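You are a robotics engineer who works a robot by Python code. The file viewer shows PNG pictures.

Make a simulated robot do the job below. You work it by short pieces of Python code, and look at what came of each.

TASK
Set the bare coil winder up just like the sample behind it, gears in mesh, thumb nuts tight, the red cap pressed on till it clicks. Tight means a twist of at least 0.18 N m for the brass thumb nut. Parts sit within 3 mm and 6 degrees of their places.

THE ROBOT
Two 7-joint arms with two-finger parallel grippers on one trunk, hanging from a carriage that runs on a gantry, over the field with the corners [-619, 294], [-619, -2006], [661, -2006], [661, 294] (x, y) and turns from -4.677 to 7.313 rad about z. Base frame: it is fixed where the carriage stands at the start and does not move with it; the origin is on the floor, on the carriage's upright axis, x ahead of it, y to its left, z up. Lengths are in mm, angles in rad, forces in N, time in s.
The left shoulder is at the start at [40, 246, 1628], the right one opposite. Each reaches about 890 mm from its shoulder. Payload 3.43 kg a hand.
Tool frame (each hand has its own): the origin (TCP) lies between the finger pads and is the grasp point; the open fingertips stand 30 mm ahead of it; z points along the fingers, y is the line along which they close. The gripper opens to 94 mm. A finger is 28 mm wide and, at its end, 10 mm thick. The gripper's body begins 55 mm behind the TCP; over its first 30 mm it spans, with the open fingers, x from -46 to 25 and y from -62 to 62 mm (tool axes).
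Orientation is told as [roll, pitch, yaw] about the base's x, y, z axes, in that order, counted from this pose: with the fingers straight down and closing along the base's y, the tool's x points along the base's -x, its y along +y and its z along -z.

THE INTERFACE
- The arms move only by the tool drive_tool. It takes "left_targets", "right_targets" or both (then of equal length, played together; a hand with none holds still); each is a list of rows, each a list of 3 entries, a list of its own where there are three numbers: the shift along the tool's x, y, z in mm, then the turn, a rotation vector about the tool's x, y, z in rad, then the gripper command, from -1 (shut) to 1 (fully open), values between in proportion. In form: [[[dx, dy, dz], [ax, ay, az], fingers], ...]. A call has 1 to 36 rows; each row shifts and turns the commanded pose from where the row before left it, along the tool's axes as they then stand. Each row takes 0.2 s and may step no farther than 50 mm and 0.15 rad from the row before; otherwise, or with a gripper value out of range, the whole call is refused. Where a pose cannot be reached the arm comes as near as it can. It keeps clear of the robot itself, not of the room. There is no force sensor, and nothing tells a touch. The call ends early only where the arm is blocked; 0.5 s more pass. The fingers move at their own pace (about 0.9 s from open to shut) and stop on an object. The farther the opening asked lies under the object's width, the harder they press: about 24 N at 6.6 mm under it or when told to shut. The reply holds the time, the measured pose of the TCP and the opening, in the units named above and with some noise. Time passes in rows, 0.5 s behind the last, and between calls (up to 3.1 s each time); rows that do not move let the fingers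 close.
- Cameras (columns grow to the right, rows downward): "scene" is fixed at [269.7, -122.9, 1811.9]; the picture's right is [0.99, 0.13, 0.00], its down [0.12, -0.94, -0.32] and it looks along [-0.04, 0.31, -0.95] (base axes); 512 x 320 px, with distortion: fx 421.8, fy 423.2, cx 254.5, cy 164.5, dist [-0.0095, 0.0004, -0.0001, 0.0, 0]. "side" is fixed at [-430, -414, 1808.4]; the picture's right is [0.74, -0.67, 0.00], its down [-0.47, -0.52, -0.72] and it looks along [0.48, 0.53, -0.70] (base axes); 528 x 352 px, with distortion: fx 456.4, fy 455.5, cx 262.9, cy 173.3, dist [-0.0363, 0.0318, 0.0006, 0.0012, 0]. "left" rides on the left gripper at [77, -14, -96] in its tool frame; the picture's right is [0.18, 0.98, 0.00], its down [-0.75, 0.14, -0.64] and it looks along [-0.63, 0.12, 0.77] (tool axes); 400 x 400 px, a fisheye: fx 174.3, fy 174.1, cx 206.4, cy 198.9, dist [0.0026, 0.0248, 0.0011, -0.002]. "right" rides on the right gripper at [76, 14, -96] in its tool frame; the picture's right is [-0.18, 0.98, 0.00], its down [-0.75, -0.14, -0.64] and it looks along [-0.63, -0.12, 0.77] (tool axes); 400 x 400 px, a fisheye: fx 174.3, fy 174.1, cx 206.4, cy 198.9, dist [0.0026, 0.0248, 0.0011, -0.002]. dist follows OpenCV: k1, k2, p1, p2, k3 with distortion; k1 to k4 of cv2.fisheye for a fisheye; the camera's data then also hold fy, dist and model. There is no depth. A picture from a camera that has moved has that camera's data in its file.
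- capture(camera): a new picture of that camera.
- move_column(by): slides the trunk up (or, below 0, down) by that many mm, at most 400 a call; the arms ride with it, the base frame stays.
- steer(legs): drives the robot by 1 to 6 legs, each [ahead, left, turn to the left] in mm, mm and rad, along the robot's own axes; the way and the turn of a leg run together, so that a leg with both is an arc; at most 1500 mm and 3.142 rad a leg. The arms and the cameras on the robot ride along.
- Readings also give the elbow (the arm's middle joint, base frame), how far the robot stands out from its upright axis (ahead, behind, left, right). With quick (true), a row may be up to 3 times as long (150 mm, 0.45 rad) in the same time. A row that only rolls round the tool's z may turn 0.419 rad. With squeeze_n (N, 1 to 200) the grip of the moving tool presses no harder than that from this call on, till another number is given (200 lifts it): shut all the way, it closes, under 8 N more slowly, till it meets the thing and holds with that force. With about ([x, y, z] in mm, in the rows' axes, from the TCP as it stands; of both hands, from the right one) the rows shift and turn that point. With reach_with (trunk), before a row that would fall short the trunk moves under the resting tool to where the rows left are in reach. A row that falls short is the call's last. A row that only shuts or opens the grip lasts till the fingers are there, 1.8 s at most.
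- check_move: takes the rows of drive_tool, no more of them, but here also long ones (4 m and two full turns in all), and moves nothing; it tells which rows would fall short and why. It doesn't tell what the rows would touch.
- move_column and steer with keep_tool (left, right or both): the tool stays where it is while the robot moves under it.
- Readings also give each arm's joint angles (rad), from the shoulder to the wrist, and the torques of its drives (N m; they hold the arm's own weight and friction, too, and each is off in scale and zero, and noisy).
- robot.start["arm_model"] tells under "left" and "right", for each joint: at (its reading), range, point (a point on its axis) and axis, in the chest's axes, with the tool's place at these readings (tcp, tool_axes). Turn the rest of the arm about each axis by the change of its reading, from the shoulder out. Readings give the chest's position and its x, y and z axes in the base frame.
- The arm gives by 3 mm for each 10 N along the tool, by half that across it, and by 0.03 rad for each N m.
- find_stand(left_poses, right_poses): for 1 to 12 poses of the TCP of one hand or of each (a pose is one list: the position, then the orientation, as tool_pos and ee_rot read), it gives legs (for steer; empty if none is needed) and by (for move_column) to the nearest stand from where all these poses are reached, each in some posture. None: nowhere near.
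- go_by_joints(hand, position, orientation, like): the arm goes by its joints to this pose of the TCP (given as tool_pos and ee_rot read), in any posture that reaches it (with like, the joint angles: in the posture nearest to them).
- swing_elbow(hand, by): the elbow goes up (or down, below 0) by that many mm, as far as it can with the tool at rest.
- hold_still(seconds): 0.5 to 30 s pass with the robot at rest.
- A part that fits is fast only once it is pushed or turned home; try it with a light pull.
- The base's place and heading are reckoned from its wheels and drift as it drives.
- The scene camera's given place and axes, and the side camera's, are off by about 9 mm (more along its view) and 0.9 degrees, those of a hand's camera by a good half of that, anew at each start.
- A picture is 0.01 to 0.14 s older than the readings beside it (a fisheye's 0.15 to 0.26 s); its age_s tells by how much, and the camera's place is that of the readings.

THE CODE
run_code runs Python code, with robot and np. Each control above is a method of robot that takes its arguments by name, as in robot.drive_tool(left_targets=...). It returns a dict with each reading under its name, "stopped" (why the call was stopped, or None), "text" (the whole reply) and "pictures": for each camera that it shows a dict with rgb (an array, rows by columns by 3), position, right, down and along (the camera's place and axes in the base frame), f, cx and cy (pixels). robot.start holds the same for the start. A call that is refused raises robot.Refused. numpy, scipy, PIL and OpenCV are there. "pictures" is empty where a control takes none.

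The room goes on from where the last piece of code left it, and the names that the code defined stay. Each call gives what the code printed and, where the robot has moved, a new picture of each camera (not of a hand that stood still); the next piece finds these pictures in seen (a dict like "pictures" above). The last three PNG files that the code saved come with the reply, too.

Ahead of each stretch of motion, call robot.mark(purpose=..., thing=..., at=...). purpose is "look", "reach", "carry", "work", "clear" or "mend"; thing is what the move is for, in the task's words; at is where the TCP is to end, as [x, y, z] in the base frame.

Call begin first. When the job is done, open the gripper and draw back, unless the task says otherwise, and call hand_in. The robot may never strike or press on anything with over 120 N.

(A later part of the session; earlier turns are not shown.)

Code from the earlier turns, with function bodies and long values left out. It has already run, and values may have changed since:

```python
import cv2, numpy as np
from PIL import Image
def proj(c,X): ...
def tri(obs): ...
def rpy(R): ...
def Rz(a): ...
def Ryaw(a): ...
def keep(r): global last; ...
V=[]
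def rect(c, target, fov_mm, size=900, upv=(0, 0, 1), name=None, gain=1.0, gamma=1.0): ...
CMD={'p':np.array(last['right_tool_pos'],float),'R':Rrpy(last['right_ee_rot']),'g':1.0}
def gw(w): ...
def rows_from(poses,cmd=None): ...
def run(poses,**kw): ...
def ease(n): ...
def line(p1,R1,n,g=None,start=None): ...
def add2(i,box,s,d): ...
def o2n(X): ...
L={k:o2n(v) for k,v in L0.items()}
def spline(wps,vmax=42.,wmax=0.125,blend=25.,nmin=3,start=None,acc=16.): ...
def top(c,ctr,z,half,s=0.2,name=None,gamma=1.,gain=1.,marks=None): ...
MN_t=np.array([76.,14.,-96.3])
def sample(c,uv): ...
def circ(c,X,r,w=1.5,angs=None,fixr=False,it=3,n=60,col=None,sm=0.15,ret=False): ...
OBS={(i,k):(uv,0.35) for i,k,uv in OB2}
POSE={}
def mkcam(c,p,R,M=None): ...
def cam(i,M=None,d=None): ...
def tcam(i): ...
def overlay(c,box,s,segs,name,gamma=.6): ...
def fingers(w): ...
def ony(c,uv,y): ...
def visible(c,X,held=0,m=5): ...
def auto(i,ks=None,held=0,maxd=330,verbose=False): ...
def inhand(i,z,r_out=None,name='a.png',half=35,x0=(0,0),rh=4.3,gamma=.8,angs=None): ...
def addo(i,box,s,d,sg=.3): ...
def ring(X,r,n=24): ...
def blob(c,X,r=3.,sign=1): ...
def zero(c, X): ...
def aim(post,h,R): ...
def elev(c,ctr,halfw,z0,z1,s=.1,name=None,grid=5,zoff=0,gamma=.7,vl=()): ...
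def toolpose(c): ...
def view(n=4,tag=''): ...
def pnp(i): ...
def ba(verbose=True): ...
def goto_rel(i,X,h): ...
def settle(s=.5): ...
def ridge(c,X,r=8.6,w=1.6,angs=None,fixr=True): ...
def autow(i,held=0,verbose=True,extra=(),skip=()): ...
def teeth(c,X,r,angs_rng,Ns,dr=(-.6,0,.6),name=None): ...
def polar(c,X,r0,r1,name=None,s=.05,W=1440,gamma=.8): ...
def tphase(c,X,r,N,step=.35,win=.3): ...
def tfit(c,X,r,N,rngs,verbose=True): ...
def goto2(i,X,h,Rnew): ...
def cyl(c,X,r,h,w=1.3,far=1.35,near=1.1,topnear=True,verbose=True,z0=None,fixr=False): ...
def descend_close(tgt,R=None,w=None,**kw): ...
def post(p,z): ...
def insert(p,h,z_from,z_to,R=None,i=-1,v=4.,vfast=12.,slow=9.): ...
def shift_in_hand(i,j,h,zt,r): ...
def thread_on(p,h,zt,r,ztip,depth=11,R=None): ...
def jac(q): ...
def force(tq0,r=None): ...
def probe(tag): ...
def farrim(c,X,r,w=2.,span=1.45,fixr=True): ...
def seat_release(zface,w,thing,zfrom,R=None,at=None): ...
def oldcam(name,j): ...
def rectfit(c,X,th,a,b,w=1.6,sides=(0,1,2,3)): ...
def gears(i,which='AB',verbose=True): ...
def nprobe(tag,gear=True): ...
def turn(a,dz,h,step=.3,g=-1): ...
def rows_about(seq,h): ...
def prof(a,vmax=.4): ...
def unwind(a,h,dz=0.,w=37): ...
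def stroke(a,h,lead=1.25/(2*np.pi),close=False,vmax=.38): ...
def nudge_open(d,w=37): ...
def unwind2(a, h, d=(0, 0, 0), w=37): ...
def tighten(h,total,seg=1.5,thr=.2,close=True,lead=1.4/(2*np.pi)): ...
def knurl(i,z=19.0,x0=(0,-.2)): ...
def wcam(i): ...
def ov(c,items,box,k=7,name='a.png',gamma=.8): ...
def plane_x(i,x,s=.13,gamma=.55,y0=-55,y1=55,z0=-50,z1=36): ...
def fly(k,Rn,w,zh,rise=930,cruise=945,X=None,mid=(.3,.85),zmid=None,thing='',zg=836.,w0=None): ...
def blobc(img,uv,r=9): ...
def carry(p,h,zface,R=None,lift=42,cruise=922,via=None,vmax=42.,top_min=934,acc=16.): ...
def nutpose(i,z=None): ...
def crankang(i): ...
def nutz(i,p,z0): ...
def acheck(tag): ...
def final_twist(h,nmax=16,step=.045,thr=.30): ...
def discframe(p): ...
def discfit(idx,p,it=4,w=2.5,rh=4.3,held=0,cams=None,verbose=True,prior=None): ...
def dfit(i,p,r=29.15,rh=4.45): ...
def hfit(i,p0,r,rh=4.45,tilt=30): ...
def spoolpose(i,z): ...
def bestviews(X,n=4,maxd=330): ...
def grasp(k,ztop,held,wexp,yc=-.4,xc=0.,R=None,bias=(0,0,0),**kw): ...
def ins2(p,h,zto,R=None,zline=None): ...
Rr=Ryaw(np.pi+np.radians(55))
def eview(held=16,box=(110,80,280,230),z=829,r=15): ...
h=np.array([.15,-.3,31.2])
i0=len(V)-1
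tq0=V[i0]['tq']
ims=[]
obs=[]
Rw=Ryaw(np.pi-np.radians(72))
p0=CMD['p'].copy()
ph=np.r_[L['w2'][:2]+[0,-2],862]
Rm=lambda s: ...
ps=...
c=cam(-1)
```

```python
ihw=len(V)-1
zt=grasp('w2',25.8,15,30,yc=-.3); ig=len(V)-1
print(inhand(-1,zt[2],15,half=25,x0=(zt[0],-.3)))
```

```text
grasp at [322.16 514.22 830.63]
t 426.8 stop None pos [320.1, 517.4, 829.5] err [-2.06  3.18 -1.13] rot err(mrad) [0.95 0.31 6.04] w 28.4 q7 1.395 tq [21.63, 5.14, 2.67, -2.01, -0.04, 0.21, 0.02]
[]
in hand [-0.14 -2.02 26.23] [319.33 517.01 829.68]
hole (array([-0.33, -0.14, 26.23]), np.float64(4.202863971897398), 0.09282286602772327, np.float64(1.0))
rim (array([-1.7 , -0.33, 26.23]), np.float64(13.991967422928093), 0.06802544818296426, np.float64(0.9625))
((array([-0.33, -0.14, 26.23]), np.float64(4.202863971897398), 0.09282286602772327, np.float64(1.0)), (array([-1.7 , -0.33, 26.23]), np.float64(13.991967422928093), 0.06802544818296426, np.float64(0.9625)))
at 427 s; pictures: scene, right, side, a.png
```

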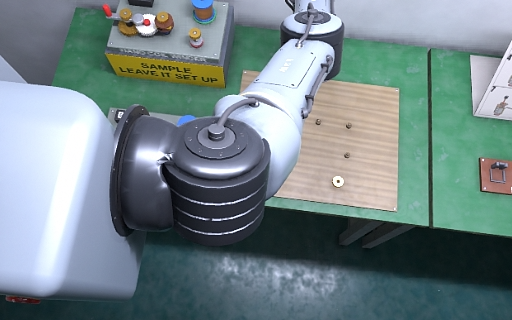

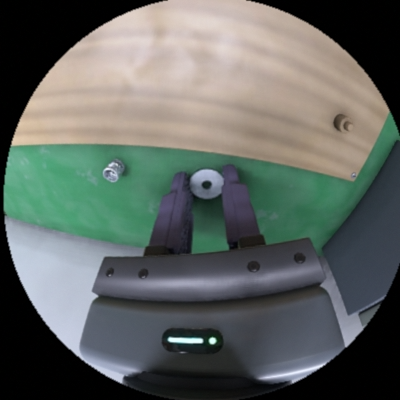

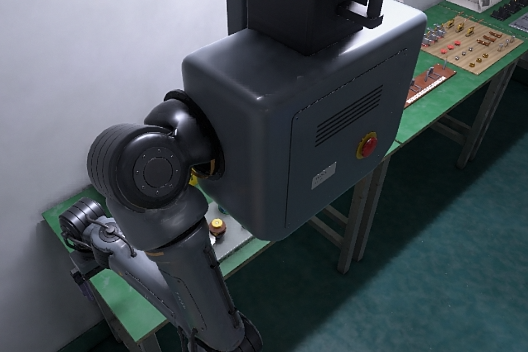

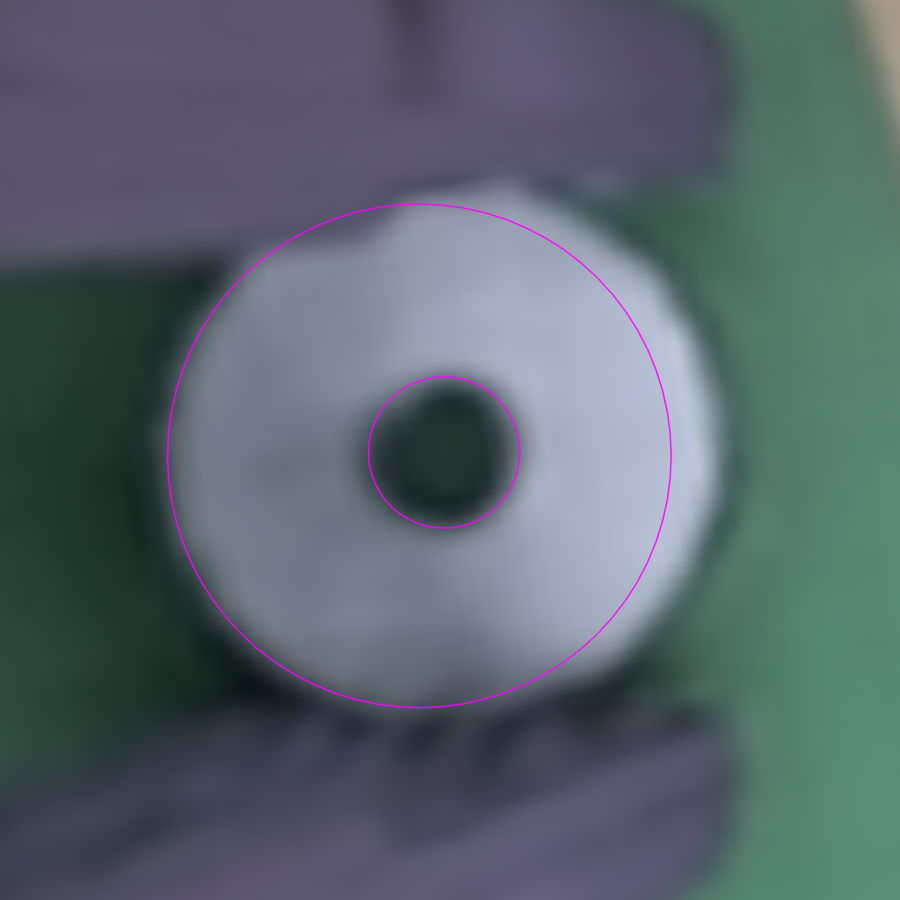

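```python
h=np.array([-.4,-.3,30.2]); p0=CMD['p'].copy(); t=post('E',869.6)-Rw@h+[-.8,-1,0]
def backroute(p0,t,R): return spline([(p0+[0,0,35],R,-1),(np.array([255,360,895.]),R,-1),(np.array([160,215,914.]),R,-1),(np.r_[t[:2],max(912,t[2]+12)],R,-1),(t,R,-1)],blend=26,vmax=32,acc=8)
ps=backroute(p0,t,Rw); print(len(ps),robot.check_move(right_targets=rows_from(ps))['text'])
robot.mark(purpose='carry',thing='second steel washer',at=[60.8,188.1,863.])
run(ps); settle(); c=view(8,'low E w2')
print(inhand(-1,26.2,15,half=25,x0=(-.4,-.3)))
eview(box=(60,60,300,250),z=833,r=16)
```

```text
20 every row is in reach
t 431.1 stop None pos [60.7, 187.3, 899.4] err [ 0.78  0.81 -0.4 ] rot err(mrad) [0.95 0.31 6.04] w 28.4 q7 2.787 tq [13.59, 2.06, 5.37, 2.66, 0.1, 0.19, -0.03]
hole (array([-0.27,  0.05, 26.2 ]), np.float64(4.283575653270462), 0.08842213645049429, np.float64(1.0))
rim (array([-1.56, -0.41, 26.2 ]), np.float64(13.99098819829104), 0.0999066279586435, np.float64(1.0))
((array([-0.27,  0.05, 26.2 ]), np.float64(4.283575653270462), 0.08842213645049429, np.float64(1.0)), (array([-1.56, -0.41, 26.2 ]), np.float64(13.99098819829104), 0.0999066279586435, np.float64(1.0)))
[('wFR', [0.0, 0.2]), ('sFL', [-0.1, -0.2])]
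face [ 60.19 187.19 869.26] post [ 60.81 187.92 866.31] corr [-0.19 -0.43 -0.57]
at 432 s; pictures: scene, right, side, a.png, b.png
```

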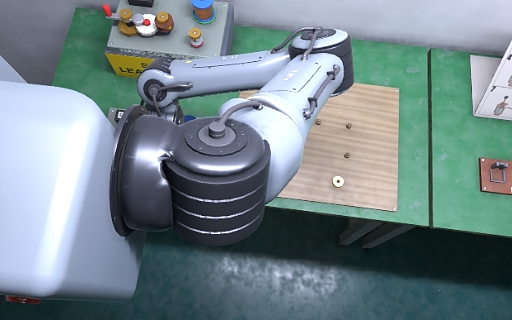

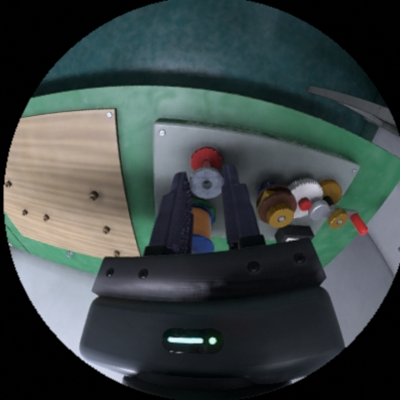

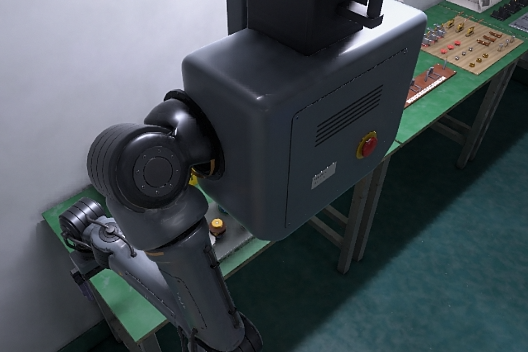

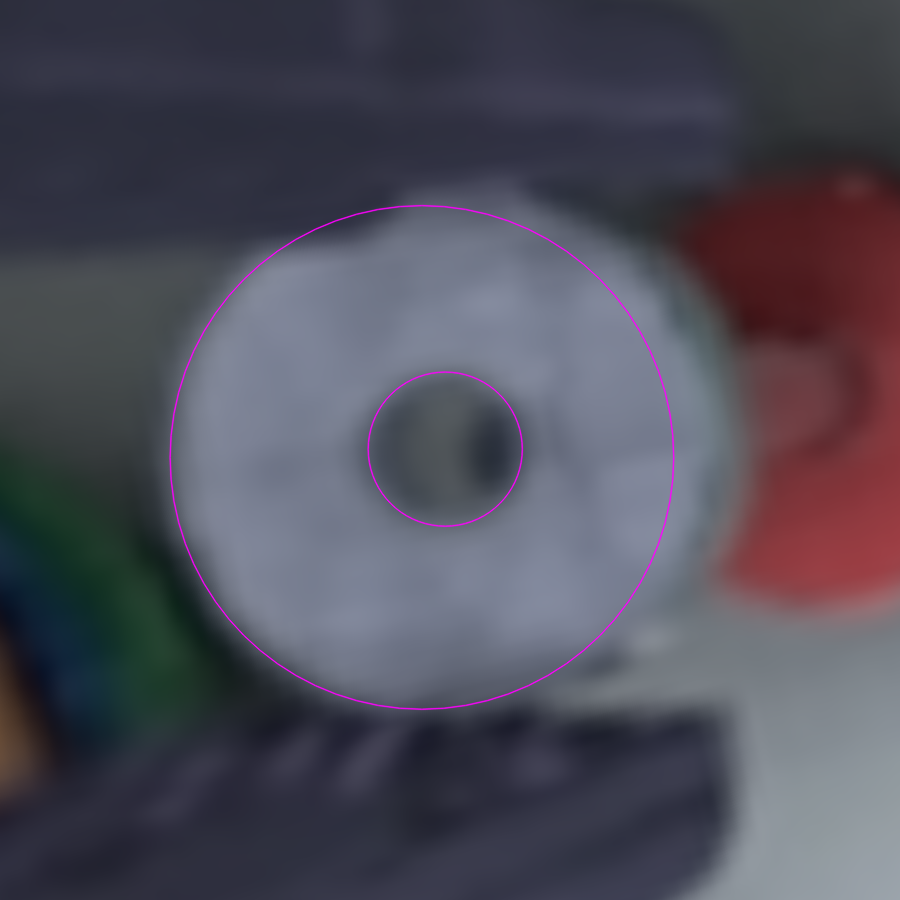

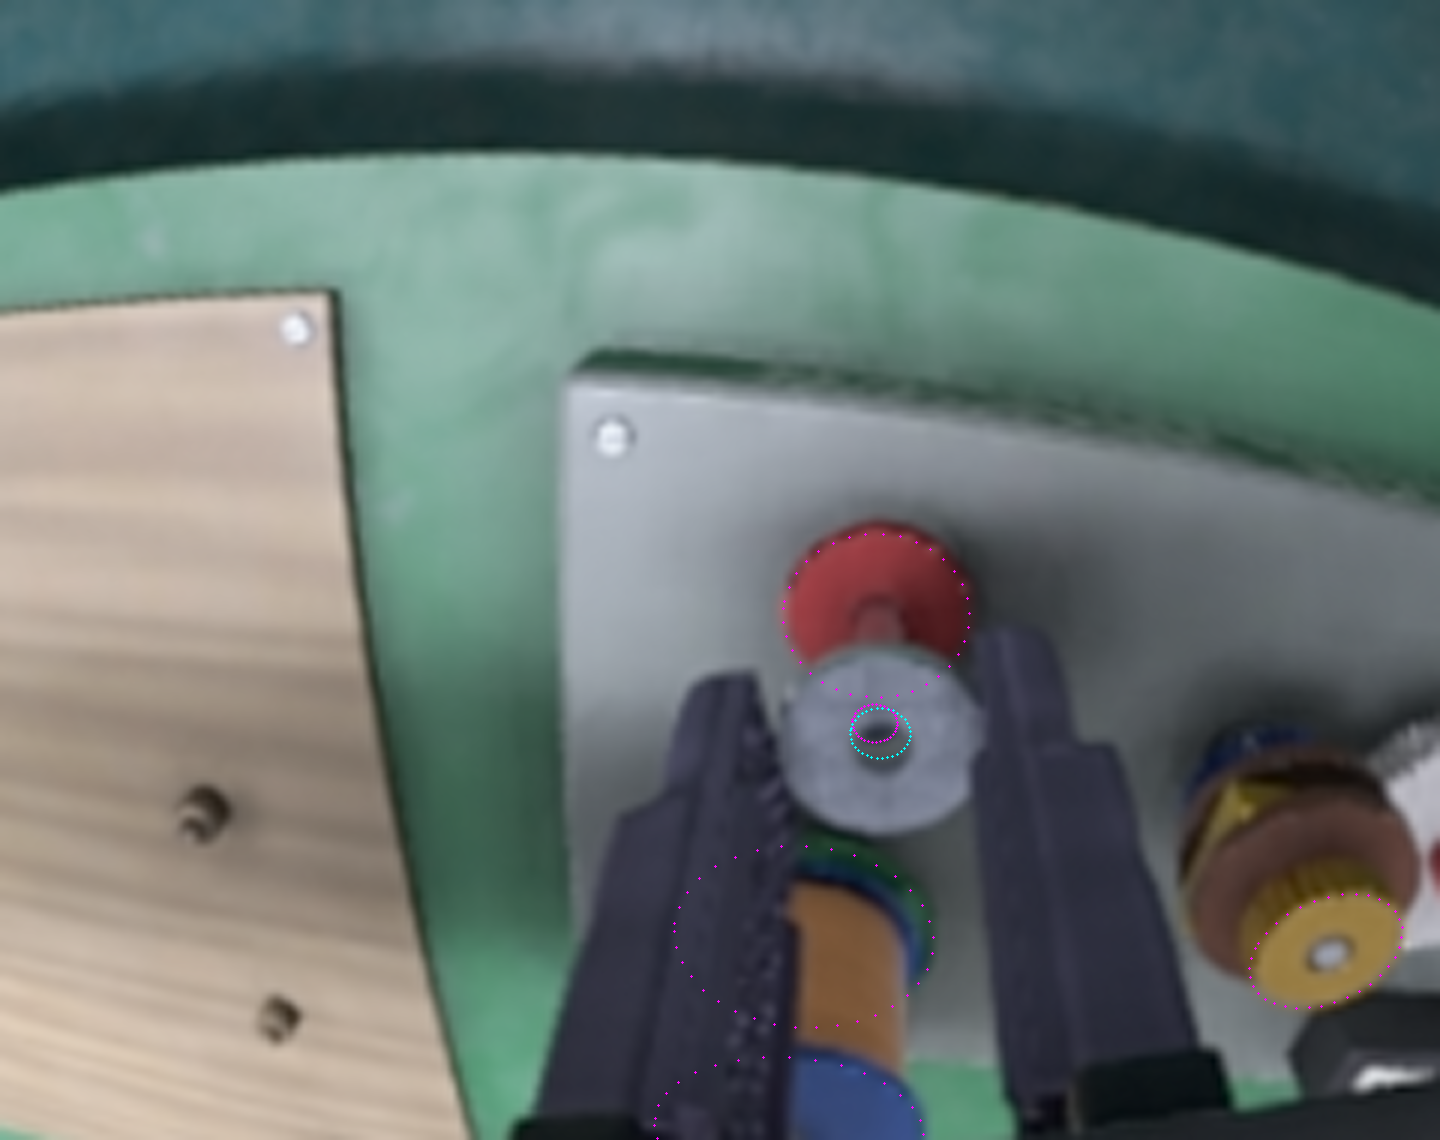

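```python
i0=len(V)-1; tq0=V[i0]['tq']; c=cam(-1)
L['nC']=post('C',878.8); o=circ(c,L['nC'],4.2,w=1.2); print(o)
L['Ered']=post('E',833); d=c['position']-L['Ered']; a0=np.arctan2(d[1],d[0]); o2=circ(c,L['Ered'],4.3,angs=a0+np.linspace(-1.2,1.2,30),fixr=True); print(o2)
OBS[i0,'nC']=(proj(c,o[0])[0],.3); pnp(i0); c=cam(-1); h=np.array([-.4,-.2,30.2]); print('face',c['tp']+c['tR']@h)
ps=ins2('E',h,865.6-9); ps=[(p+[0,-.25,0],R,g) for p,R,g in ps]
run(ps); c=view(5,'on E w2')
print(shift_in_hand(i0,len(V)-1,h,26.2,15),force(tq0)[:3], .5*(c['tool'][2]+c['position'][2]+MN_t[2])-CMD['p'][2])
top(tcam(-1),(0,0),26.2,25,.06,'a.png',gamma=.7,marks=[(*h[:2],4.4),(*h[:2],15)])
```

```text
(array([-20.11, 213.38, 878.8 ]), np.float64(2.7264229994200715), 0.05582204294018789, np.float64(1.0))
(array([ 60.77, 187.24, 833.  ]), 4.3, 0.04320059787452468, np.float64(0.8666666666666667))
face [ 60.33 187.36 868.75]
shift [0.55 0.61 0.  ]
t 432.9 stop None pos [61.8, 186.7, 886.4] err [ 1.32 -0.15 -1.25] rot err(mrad) [0.   0.   6.04] w 28.4 q7 2.737 tq [13.4, 2.0, 5.28, 2.81, 0.07, 0.17, -0.01]
(np.float64(0.963414385085012), np.float64(0.0)) [-0.59 -0.49 -0.46] -1.246804205027388
at 433 s; pictures: scene, right, side, a.png
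```

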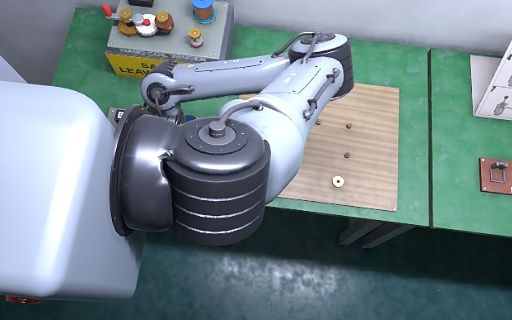

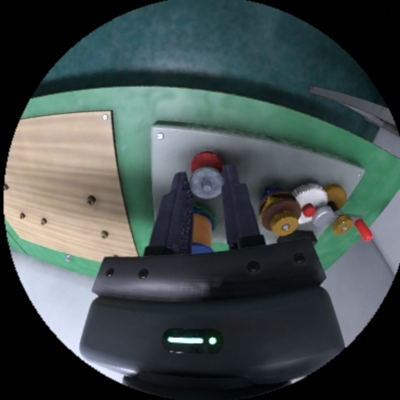

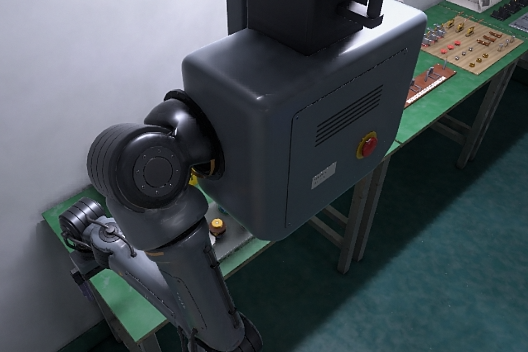

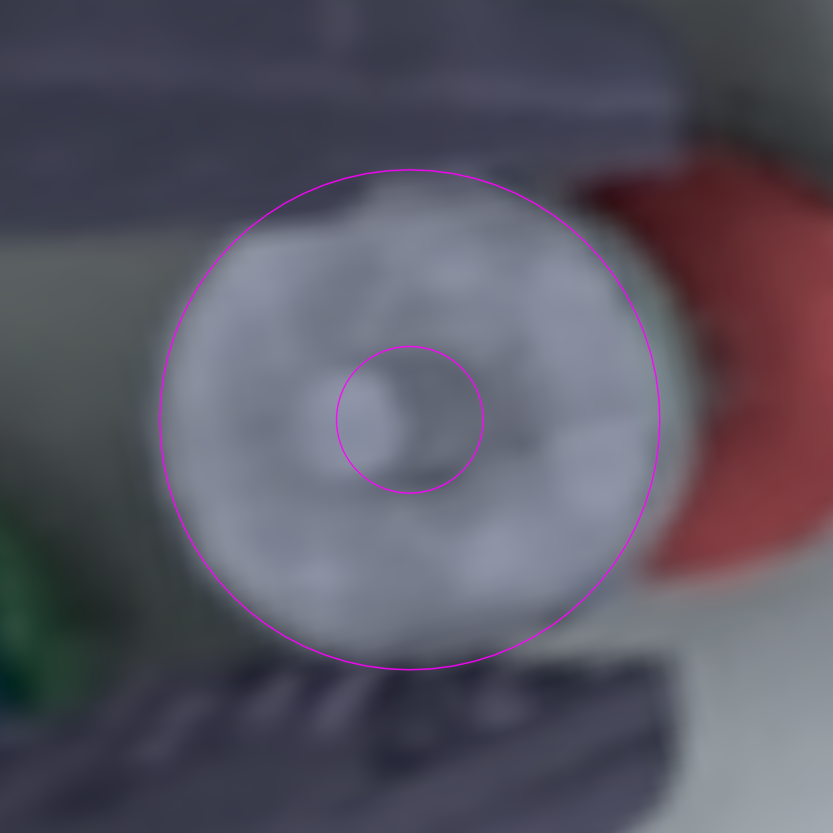

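```python
c=seat_release(833.6,40,'second steel washer',856.0)
autow(-1,held=16); c=cam(-1); print(c['tp'])
top(c,post('E',0),837,25,.06,'a.png',gamma=.7,marks=[(*post('E',0)[:2],4.4),(*post('E',0)[:2],15)])
ims=[]
for i in (ihw,ihw+1,17,16):
    ims.append(elev(cam(i),L['spring'],14,792,826,s=.08,gamma=.9)); print(i,cam(i)['position'])
ims2=[top(cam(i),L['spring'],815.4,14,.08,marks=[(*L['spring'][:2],7)]) for i in (ihw,ihw+1,17,16)]
Image.fromarray(np.vstack([np.hstack(ims),np.hstack(ims2)])).save('b.png')
```

```text
t 434.3 stop None pos [62.1, 187.2, 864.7] err [ 1.62  0.35 -0.55] rot err(mrad) [0.95 0.31 6.04] w 28.4 q7 2.655 tq [12.99, 1.79, 4.88, 2.71, 0.1, 0.15, -0.03]
   seat force [-0.28 -0.48 -1.5 ]
t 435.0 stop None pos [62.1, 187.1, 864.6] err [ 1.62  0.25 -0.65] rot err(mrad) [0.95 0.31 6.04] w 39.7 q7 2.655 tq [13.58, 1.29, 5.01, 2.87, -0.05, 0.24, 0.05]
[('wFR', [0.2, -0.1]), ('sFL', [-0.3, 0.2])]
[ 60.94 187.17 864.45]
153 [331.86 436.4  953.97]
154 [330.75 434.27 923.16]
17 [386.43 414.53 929.93]
16 [389.22 413.04 961.88]
at 435 s; pictures: scene, right, side, a.png, b.png
```

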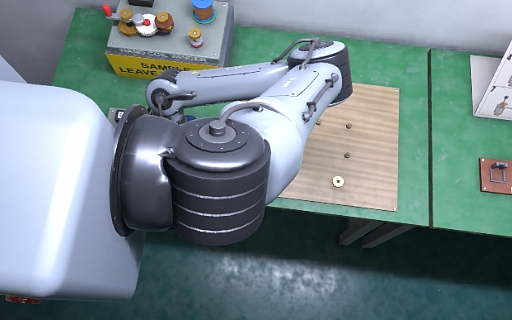

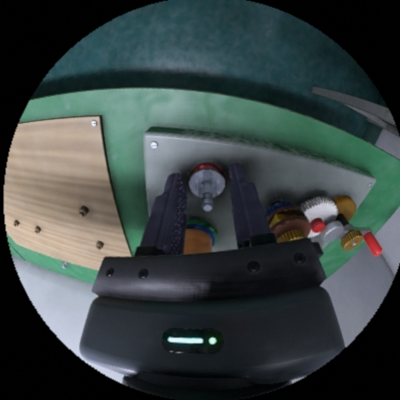

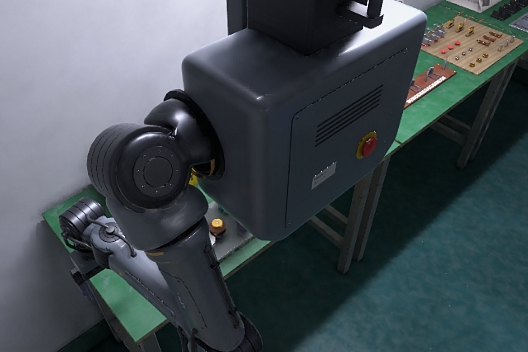

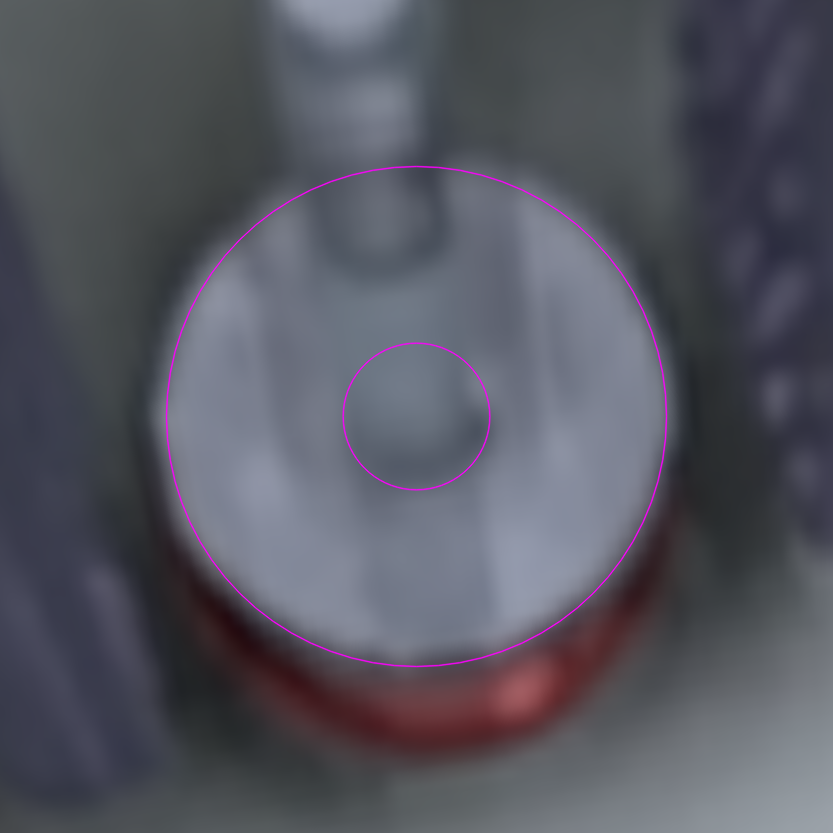

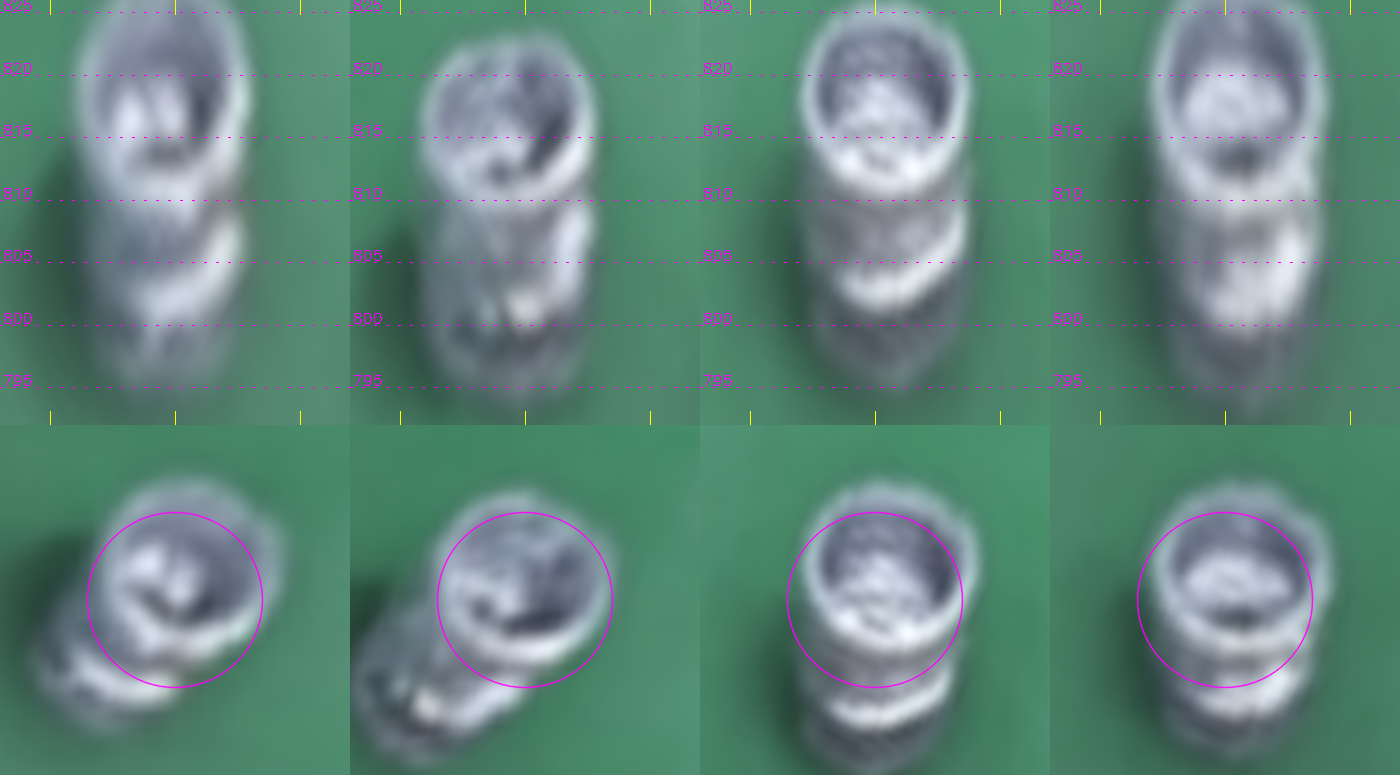

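```python
for i in (ihw,17,16): cyl(cam(i),[399.3,509,0],6.8,16.3,z0=799.45,topnear=False,fixr=True)
L['spring']=np.array([399.3,509.,815.8]); p0=CMD['p'].copy(); ph=np.r_[L['spring'][:2]+[1.5,-2.5],866]
ps=spline([(np.r_[p0[:2],908],Rw,gw(40)),(np.array([190,235,913.]),Rw,gw(27)),(np.array([372,470,886.]),Rw,gw(27)),(ph,Rw,gw(27))],blend=26)
print(len(ps),np.array([p[0] for p in ps]).round(0).tolist()); print(robot.check_move(right_targets=rows_from(ps))['text'])
robot.mark(purpose='reach',thing='spring',at=[399.3,509.,836.])
run(ps); settle(); c=view(10,'hover spring'); c=cam(-1); print(c['tp'],c['tR'][:,2])
sp=cyl(c,L['spring'],6.8,16.3,z0=799.45,topnear=False,fixr=True)
ov(c,[(np.r_[sp[:2],799.45],6.8,(255,0,255)),(np.r_[sp[:2],799.45+sp[3]],6.8,(255,0,255))],(180,135,235,195),16,gamma=.9)
```

```text
cyl [400.64 510.57   6.81  15.3 ] 0.16 [40, 25]
cyl [399.56 509.06   6.8   16.96] 0.19 [40, 7]
cyl [400.16 511.12   7.29  13.5 ] 0.13 [40, 24]
15 [[60.0, 187.0, 875.0], [62.0, 187.0, 899.0], [92.0, 199.0, 909.0], [131.0, 213.0, 911.0], [171.0, 228.0, 912.0], [203.0, 252.0, 911.0], [228.0, 285.0, 907.0], [254.0, 318.0, 904.0], [280.0, 351.0, 900.0], [305.0, 384.0, 896.0], [331.0, 417.0, 892.0], [356.0, 450.0, 888.0], [381.0, 481.0, 880.0], [395.0, 500.0, 870.0], [401.0, 506.0, 866.0]]
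every row is in reach
t 438.5 stop None pos [399.8, 508.4, 864.6] err [-1.   1.9 -1.4] rot err(mrad) [-3.49 -2.2   9.05] w 26.3 q7 1.447 tq [21.52, 6.01, 3.31, -2.7, 0.03, 0.22, 0.04]
[398.59 508.96 864.9 ] [ 0. -0. -1.]
cyl [399.22 509.61   6.8   15.84] 0.1 [40, 20]
at 439 s; pictures: scene, right, side, a.png
```

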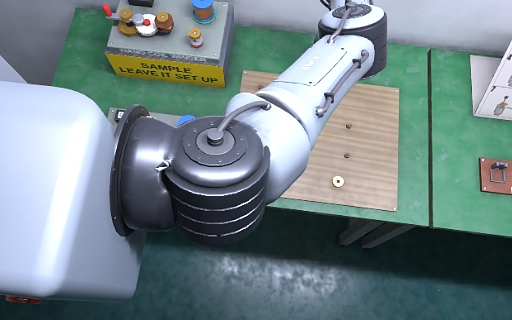

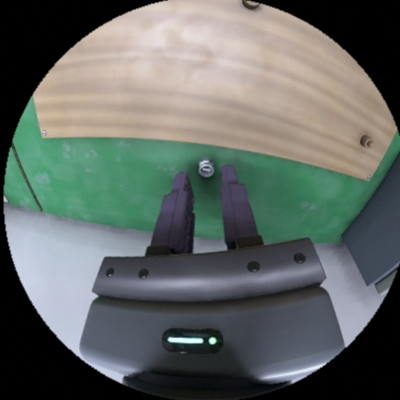

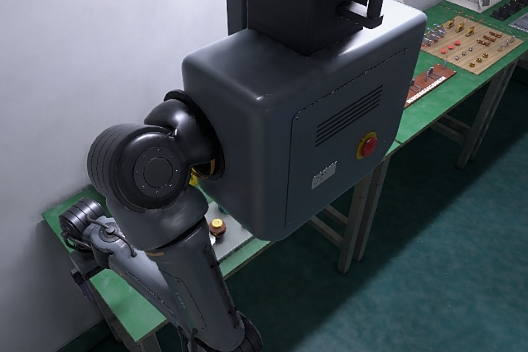

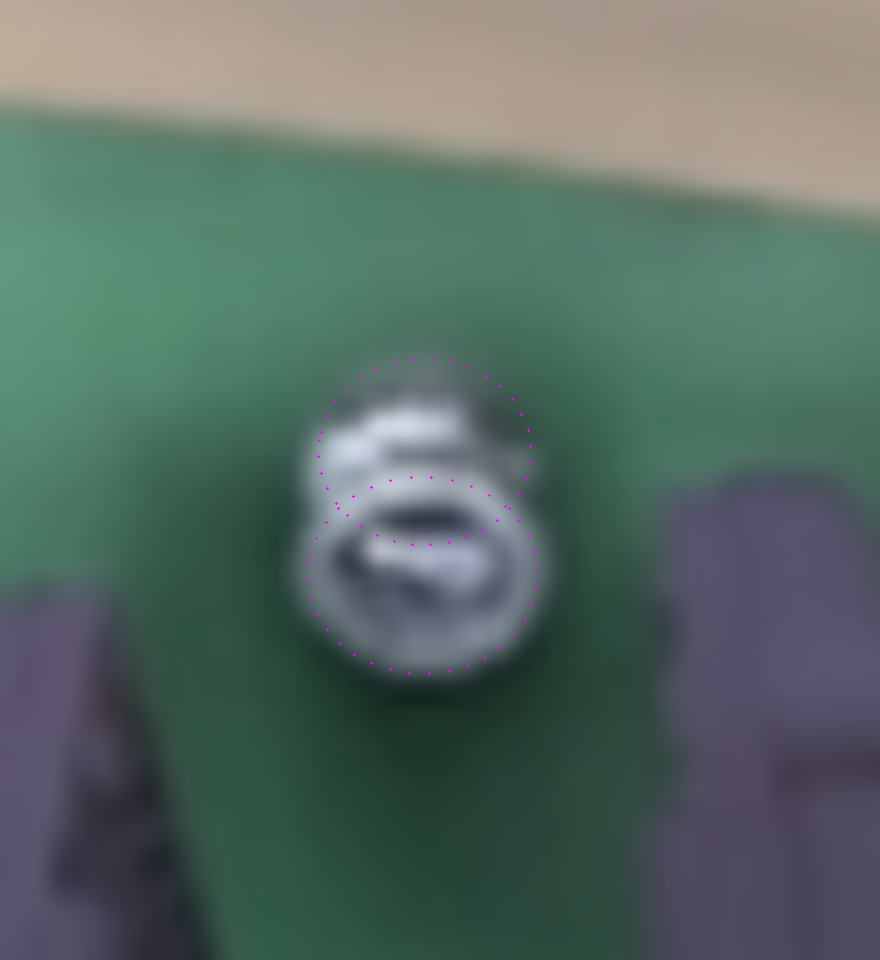

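```python
L['spring']=np.array([399.3,509.4,815.4])
zt=grasp('spring',20.4,7,14.4,yc=-.3,bias=(.3,0,0)); ig=len(V)-1
rect(tcam(-1),[0,0,25],45,size=(800,800),upv=(1,0,0),gamma=.7,name='a.png')
```

```text
grasp at [401.46 506.89 836.9 ]
t 441.0 stop None pos [398.4, 510.5, 836.2] err [-3.06  3.61 -0.7 ] rot err(mrad) [-3.49 -2.2   9.05] w 13.3 q7 1.412 tq [21.64, 6.56, 1.88, -3.61, -0.06, 0.19, 0.04]
[]
in hand [ 1.54 -0.63 20.68] [398.16 510.72 836.08]
at 441 s; pictures: scene, right, side, a.png
```

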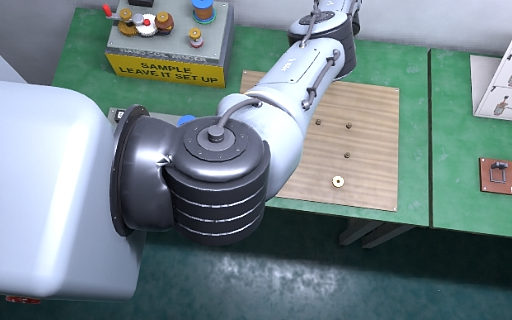

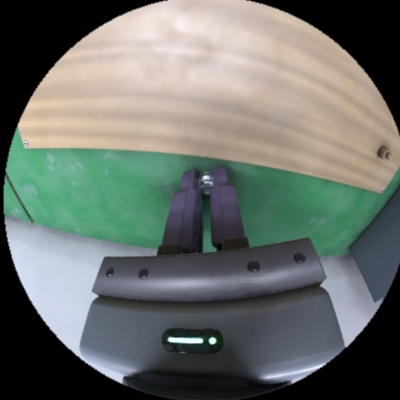

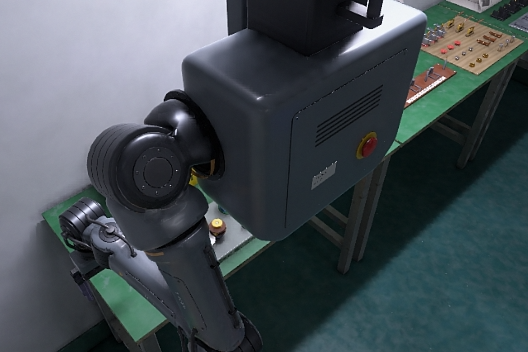

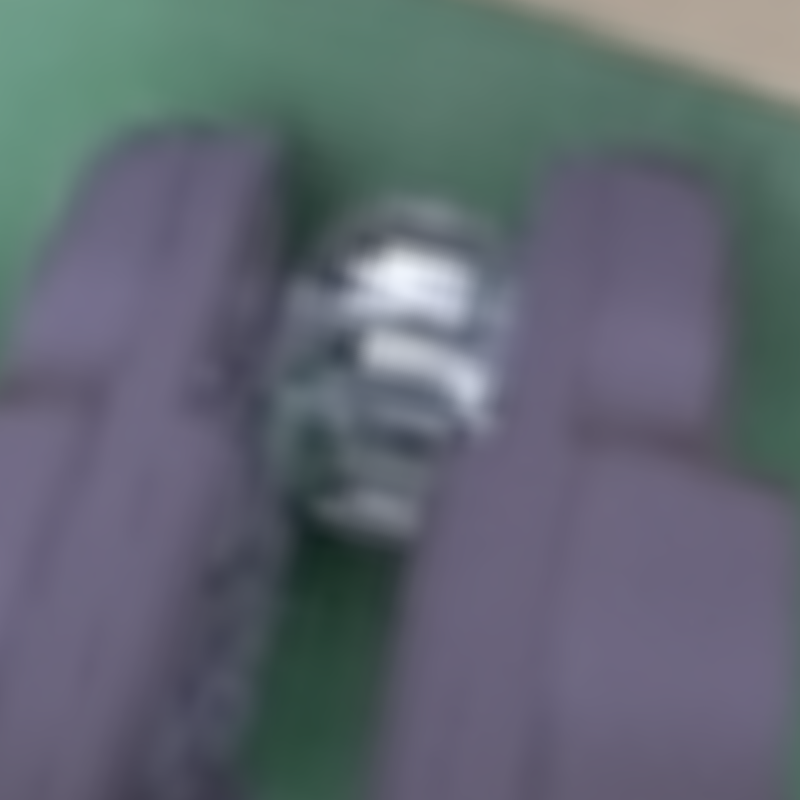

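```python
def springpose(i):
    ct=tcam(i); f=lambda o: None if o is None else (o[0][:2].round(2).tolist(),round(o[2],2))
    return f(circ(ct,[1.2,-.3,20.7],7.0,angs=np.pi+np.linspace(-.4,.5,24),fixr=True,w=1.8)), f(circ(ct,[1.2,-.3,36.6],7.0,angs=np.linspace(-.8,.8,30),fixr=True,w=1.8))
print(springpose(ig))
h=np.array([1.2,-.3,36.7]); p0=CMD['p'].copy(); t=post('E',869.8)-Rw@h+[-.4,-.6,0]
ps=spline([(p0+[0,0,35],Rw,-1),(np.array([300,370,900.]),Rw,-1),(np.array([165,215,920.]),Rw,-1),(np.r_[t[:2],t[2]+12],Rw,-1),(t,Rw,-1)],blend=26,vmax=32,acc=8)
robot.mark(purpose='carry',thing='spring',at=[60.8,188.1,874.])
run(ps); settle(); c=view(10,'low E spring'); print(springpose(len(V)-1))
i0=len(V)-1; tq0=c['tq']
autow(-1,held=8,skip=('Et','Eb')); c=cam(-1); o=circ(c,L['nC'],2.8,w=1.2); OBS[i0,'nC']=(proj(c,o[0])[0],.3); pnp(i0); c=cam(-1)
print('face',c['tp']+c['tR']@h)
ov(c,[(post('E',837),15,(255,0,255)),(post('E',837),4,(255,0,255)),(post('E',858),4,(255,0,255)),(c['tp']+c['tR']@h,7,(0,255,255)),(c['tp']+c['tR']@(h-[0,0,16]),7,(0,255,255))],(180,135,235,200),16,gamma=.8)
```

```text
(([1.12, -0.96], 0.14), ([-0.56, -0.49], 0.1))
t 445.5 stop None pos [60.8, 189.8, 905.7] err [ 0.97  1.38 -0.8 ] rot err(mrad) [-3.49 -2.2   9.05] w 13.3 q7 2.819 tq [13.8, 1.71, 5.39, 2.71, 0.12, 0.19, -0.03]
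(([1.4, -2.5], 0.07), ([-0.8, -0.06], 0.09))
[('wFR', [0.0, -0.1]), ('sFL', [-0.1, 0.1])]
face [ 61.32 188.6  868.63]
at 446 s; pictures: scene, right, side, a.png
```

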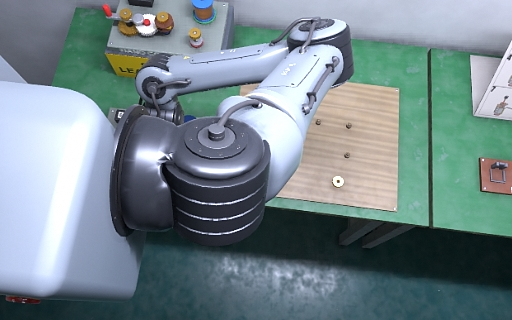

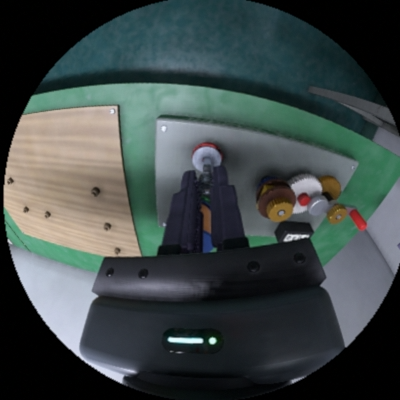

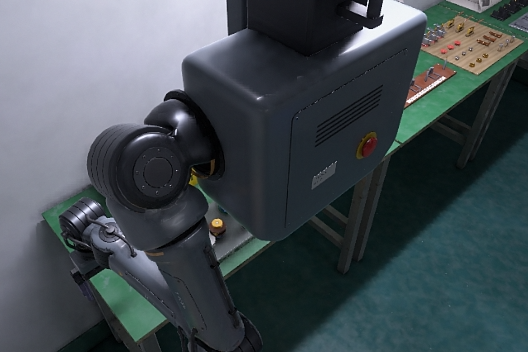

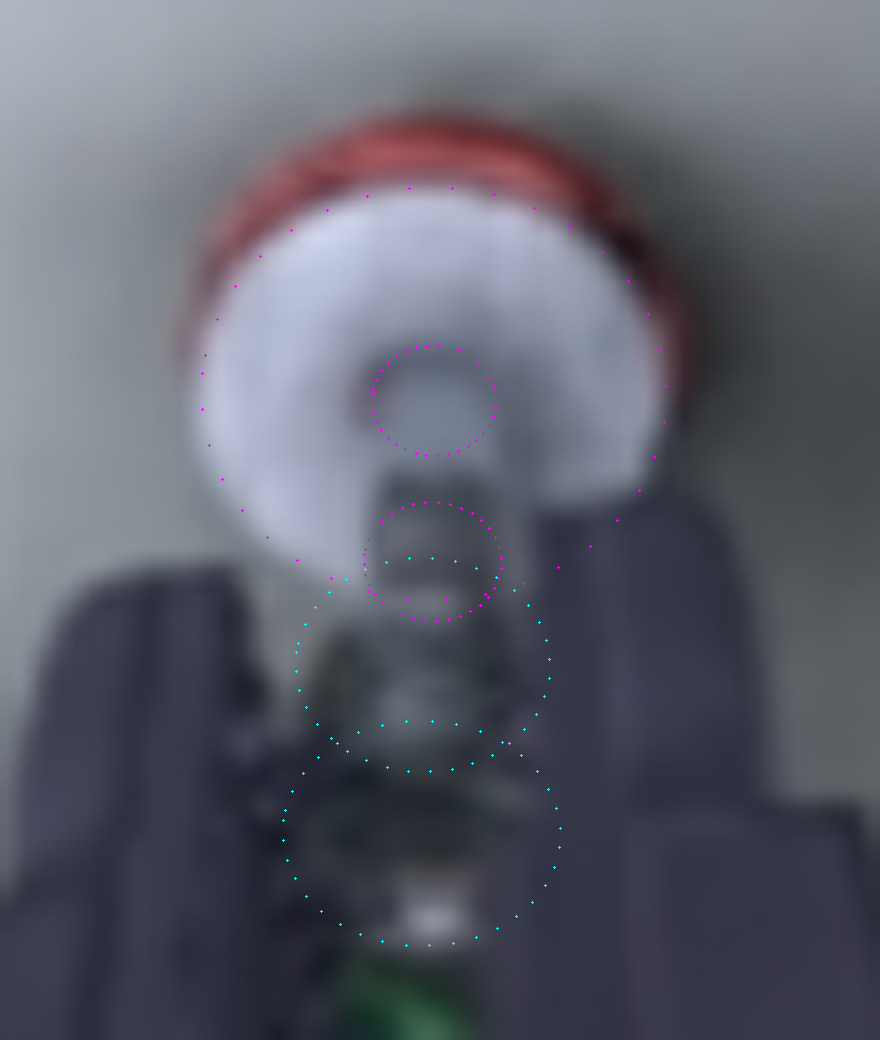

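```python
c=view(30,'low E spring b'); i1=len(V)-1; POSE[i1]=POSE[i0].copy()
def springpic(c,top_,bot_,up_):
    ctr=(np.array(top_)+np.array(bot_))/2; im,uv=rect(c,ctr,26,size=(440,620),upv=up_,gamma=1.)
    f=im.astype(float); lo,hi=np.percentile(f[120:520,100:340],[1,97]); im=np.ascontiguousarray((np.clip((f-lo)/(hi-lo),0,1)**.7*255).astype(np.uint8))
    a=np.linspace(0,2*np.pi,40)
    for X in (top_,bot_):
        q=proj(c,np.array(X)+7*np.c_[np.cos(a),np.sin(a),0*a])
        for p in q:
            d=((uv-p)**2).sum(-1); k=np.unravel_index(d.argmin(),d.shape); cv2.circle(im,(int(k[1]),int(k[0])),1,(255,0,255),-1)
    return im
ihs=[i for i in range(len(V)) if V[i]['tag']=='hover spring'][0]; chs=cam(ihs); xs=chs['tR'].T@(L['spring']-chs['tp'])
ims=[springpic(tcam(ihs),xs,xs+[0,0,16],(1,0,0))]+[springpic(tcam(i),[1.2,-.3,20.7],[1.2,-.3,36.7],(1,0,0)) for i in (ig,i1)]
Image.fromarray(np.hstack(ims)).save('a.png')
```

```text
at 446 s; pictures: a.png
```

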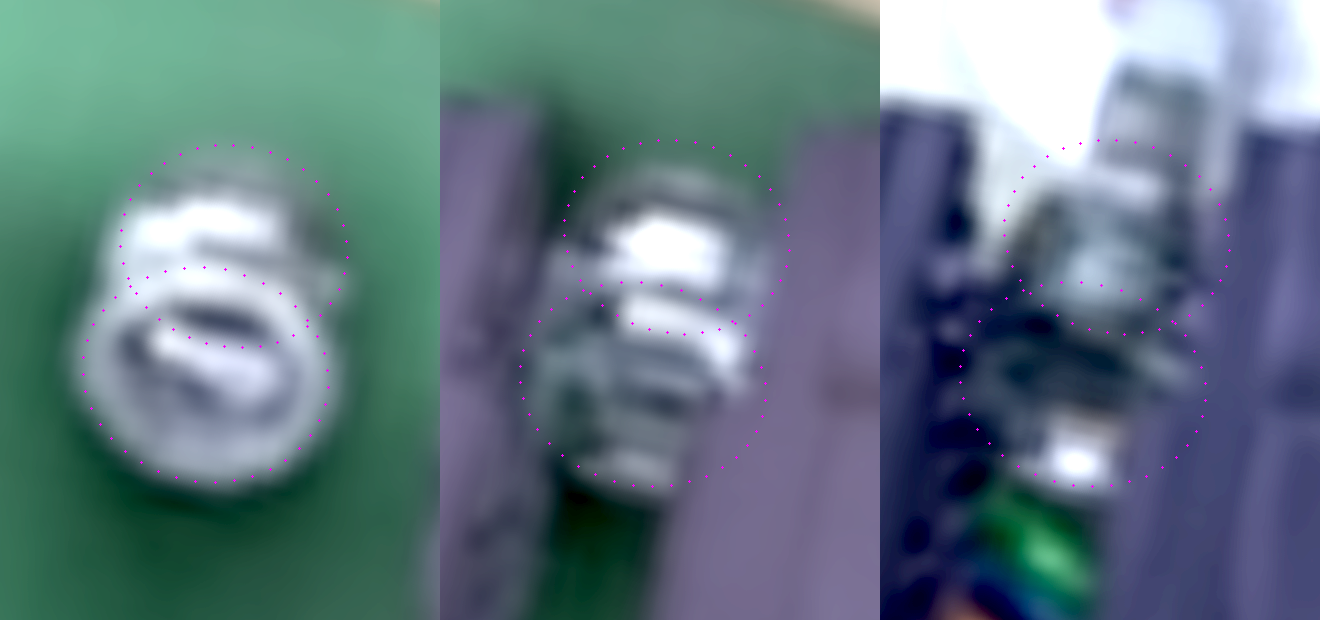

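```python
h=np.array([.7,-.3,36.6])
run(ins2('E',h,865.6-8)); c=view(12,'on E spring')
print(springpose(len(V)-1),force(tq0)[:3], .5*(c['tool'][2]+c['position'][2]+MN_t[2])-CMD['p'][2])
Image.fromarray(np.hstack([springpic(tcam(i),[1.2,-.3,20.7],[1.2,-.3,36.7],(1,0,0)) for i in (i1,len(V)-1)])).save('a.png')
```

```text
shift [-0.28 -1.11  0.  ]
t 447.3 stop None pos [61.0, 188.3, 893.7] err [ 1.45  0.99 -1.67] rot err(mrad) [-3.49 -2.2   9.05] w 13.3 q7 2.782 tq [13.78, 1.93, 4.95, 2.54, 0.09, 0.17, -0.01]
(([1.89, -1.26], 0.08), ([-0.07, 0.47], 0.56)) [-0.35 -0.32 -1.78] -1.371327574417819
at 447 s; pictures: scene, right, side, a.png
```

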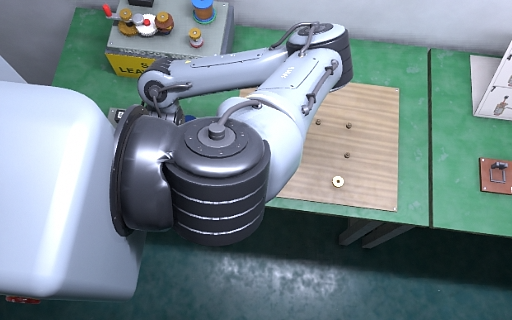

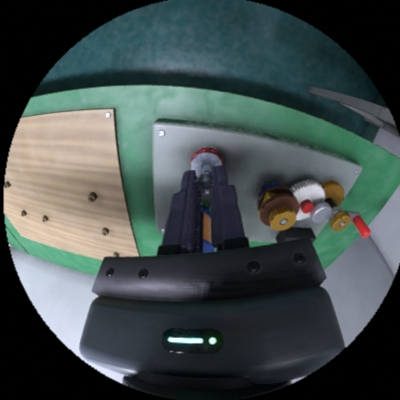

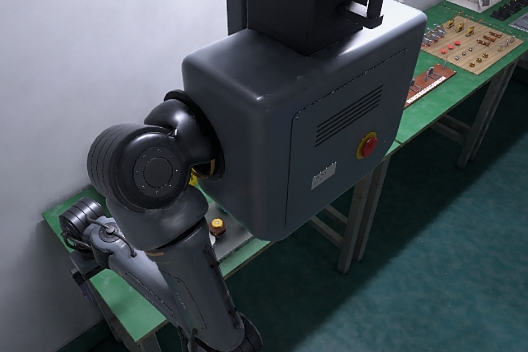

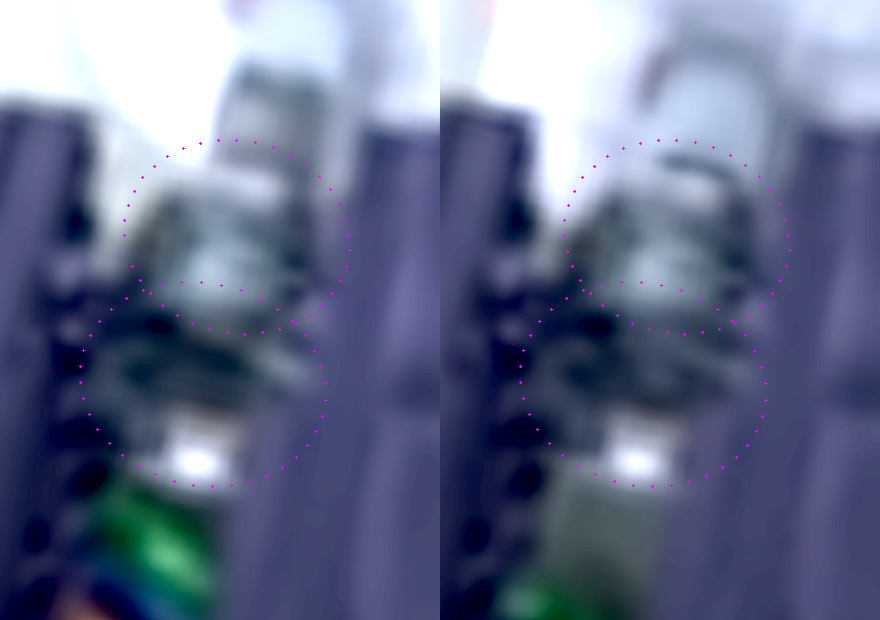

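```python
c=seat_release(837.3,26,'spring',857.0)
autow(-1,held=8); c=cam(-1); print(c['tp'])
ov(c,[(post('E',837),15,(255,0,255)),(post('E',837),7,(255,0,255)),(post('E',853),7,(255,0,255)),(post('E',865.6),3.3,(255,0,255))],(175,150,240,220),14,gamma=.7)
```

```text
t 448.6 stop None pos [61.4, 188.0, 874.0] err [ 1.85  0.69 -1.67] rot err(mrad) [-3.49 -2.2   7.05] w 13.3 q7 2.71 tq [13.72, 0.94, 5.01, 2.7, 0.09, 0.26, 0.02]
   seat force [-0.53 -0.4   0.59]
t 449.4 stop None pos [61.3, 187.8, 874.0] err [ 1.75  0.49 -1.67] rot err(mrad) [-3.49 -2.2   9.05] w 26.2 q7 2.71 tq [13.73, 1.35, 5.16, 2.57, -0.03, 0.27, 0.07]
[('wFR', [-0.0, -0.1]), ('sFL', [-0.0, 0.1])]
[ 59.79 187.87 875.21]
at 449 s; pictures: scene, right, side, a.png
```

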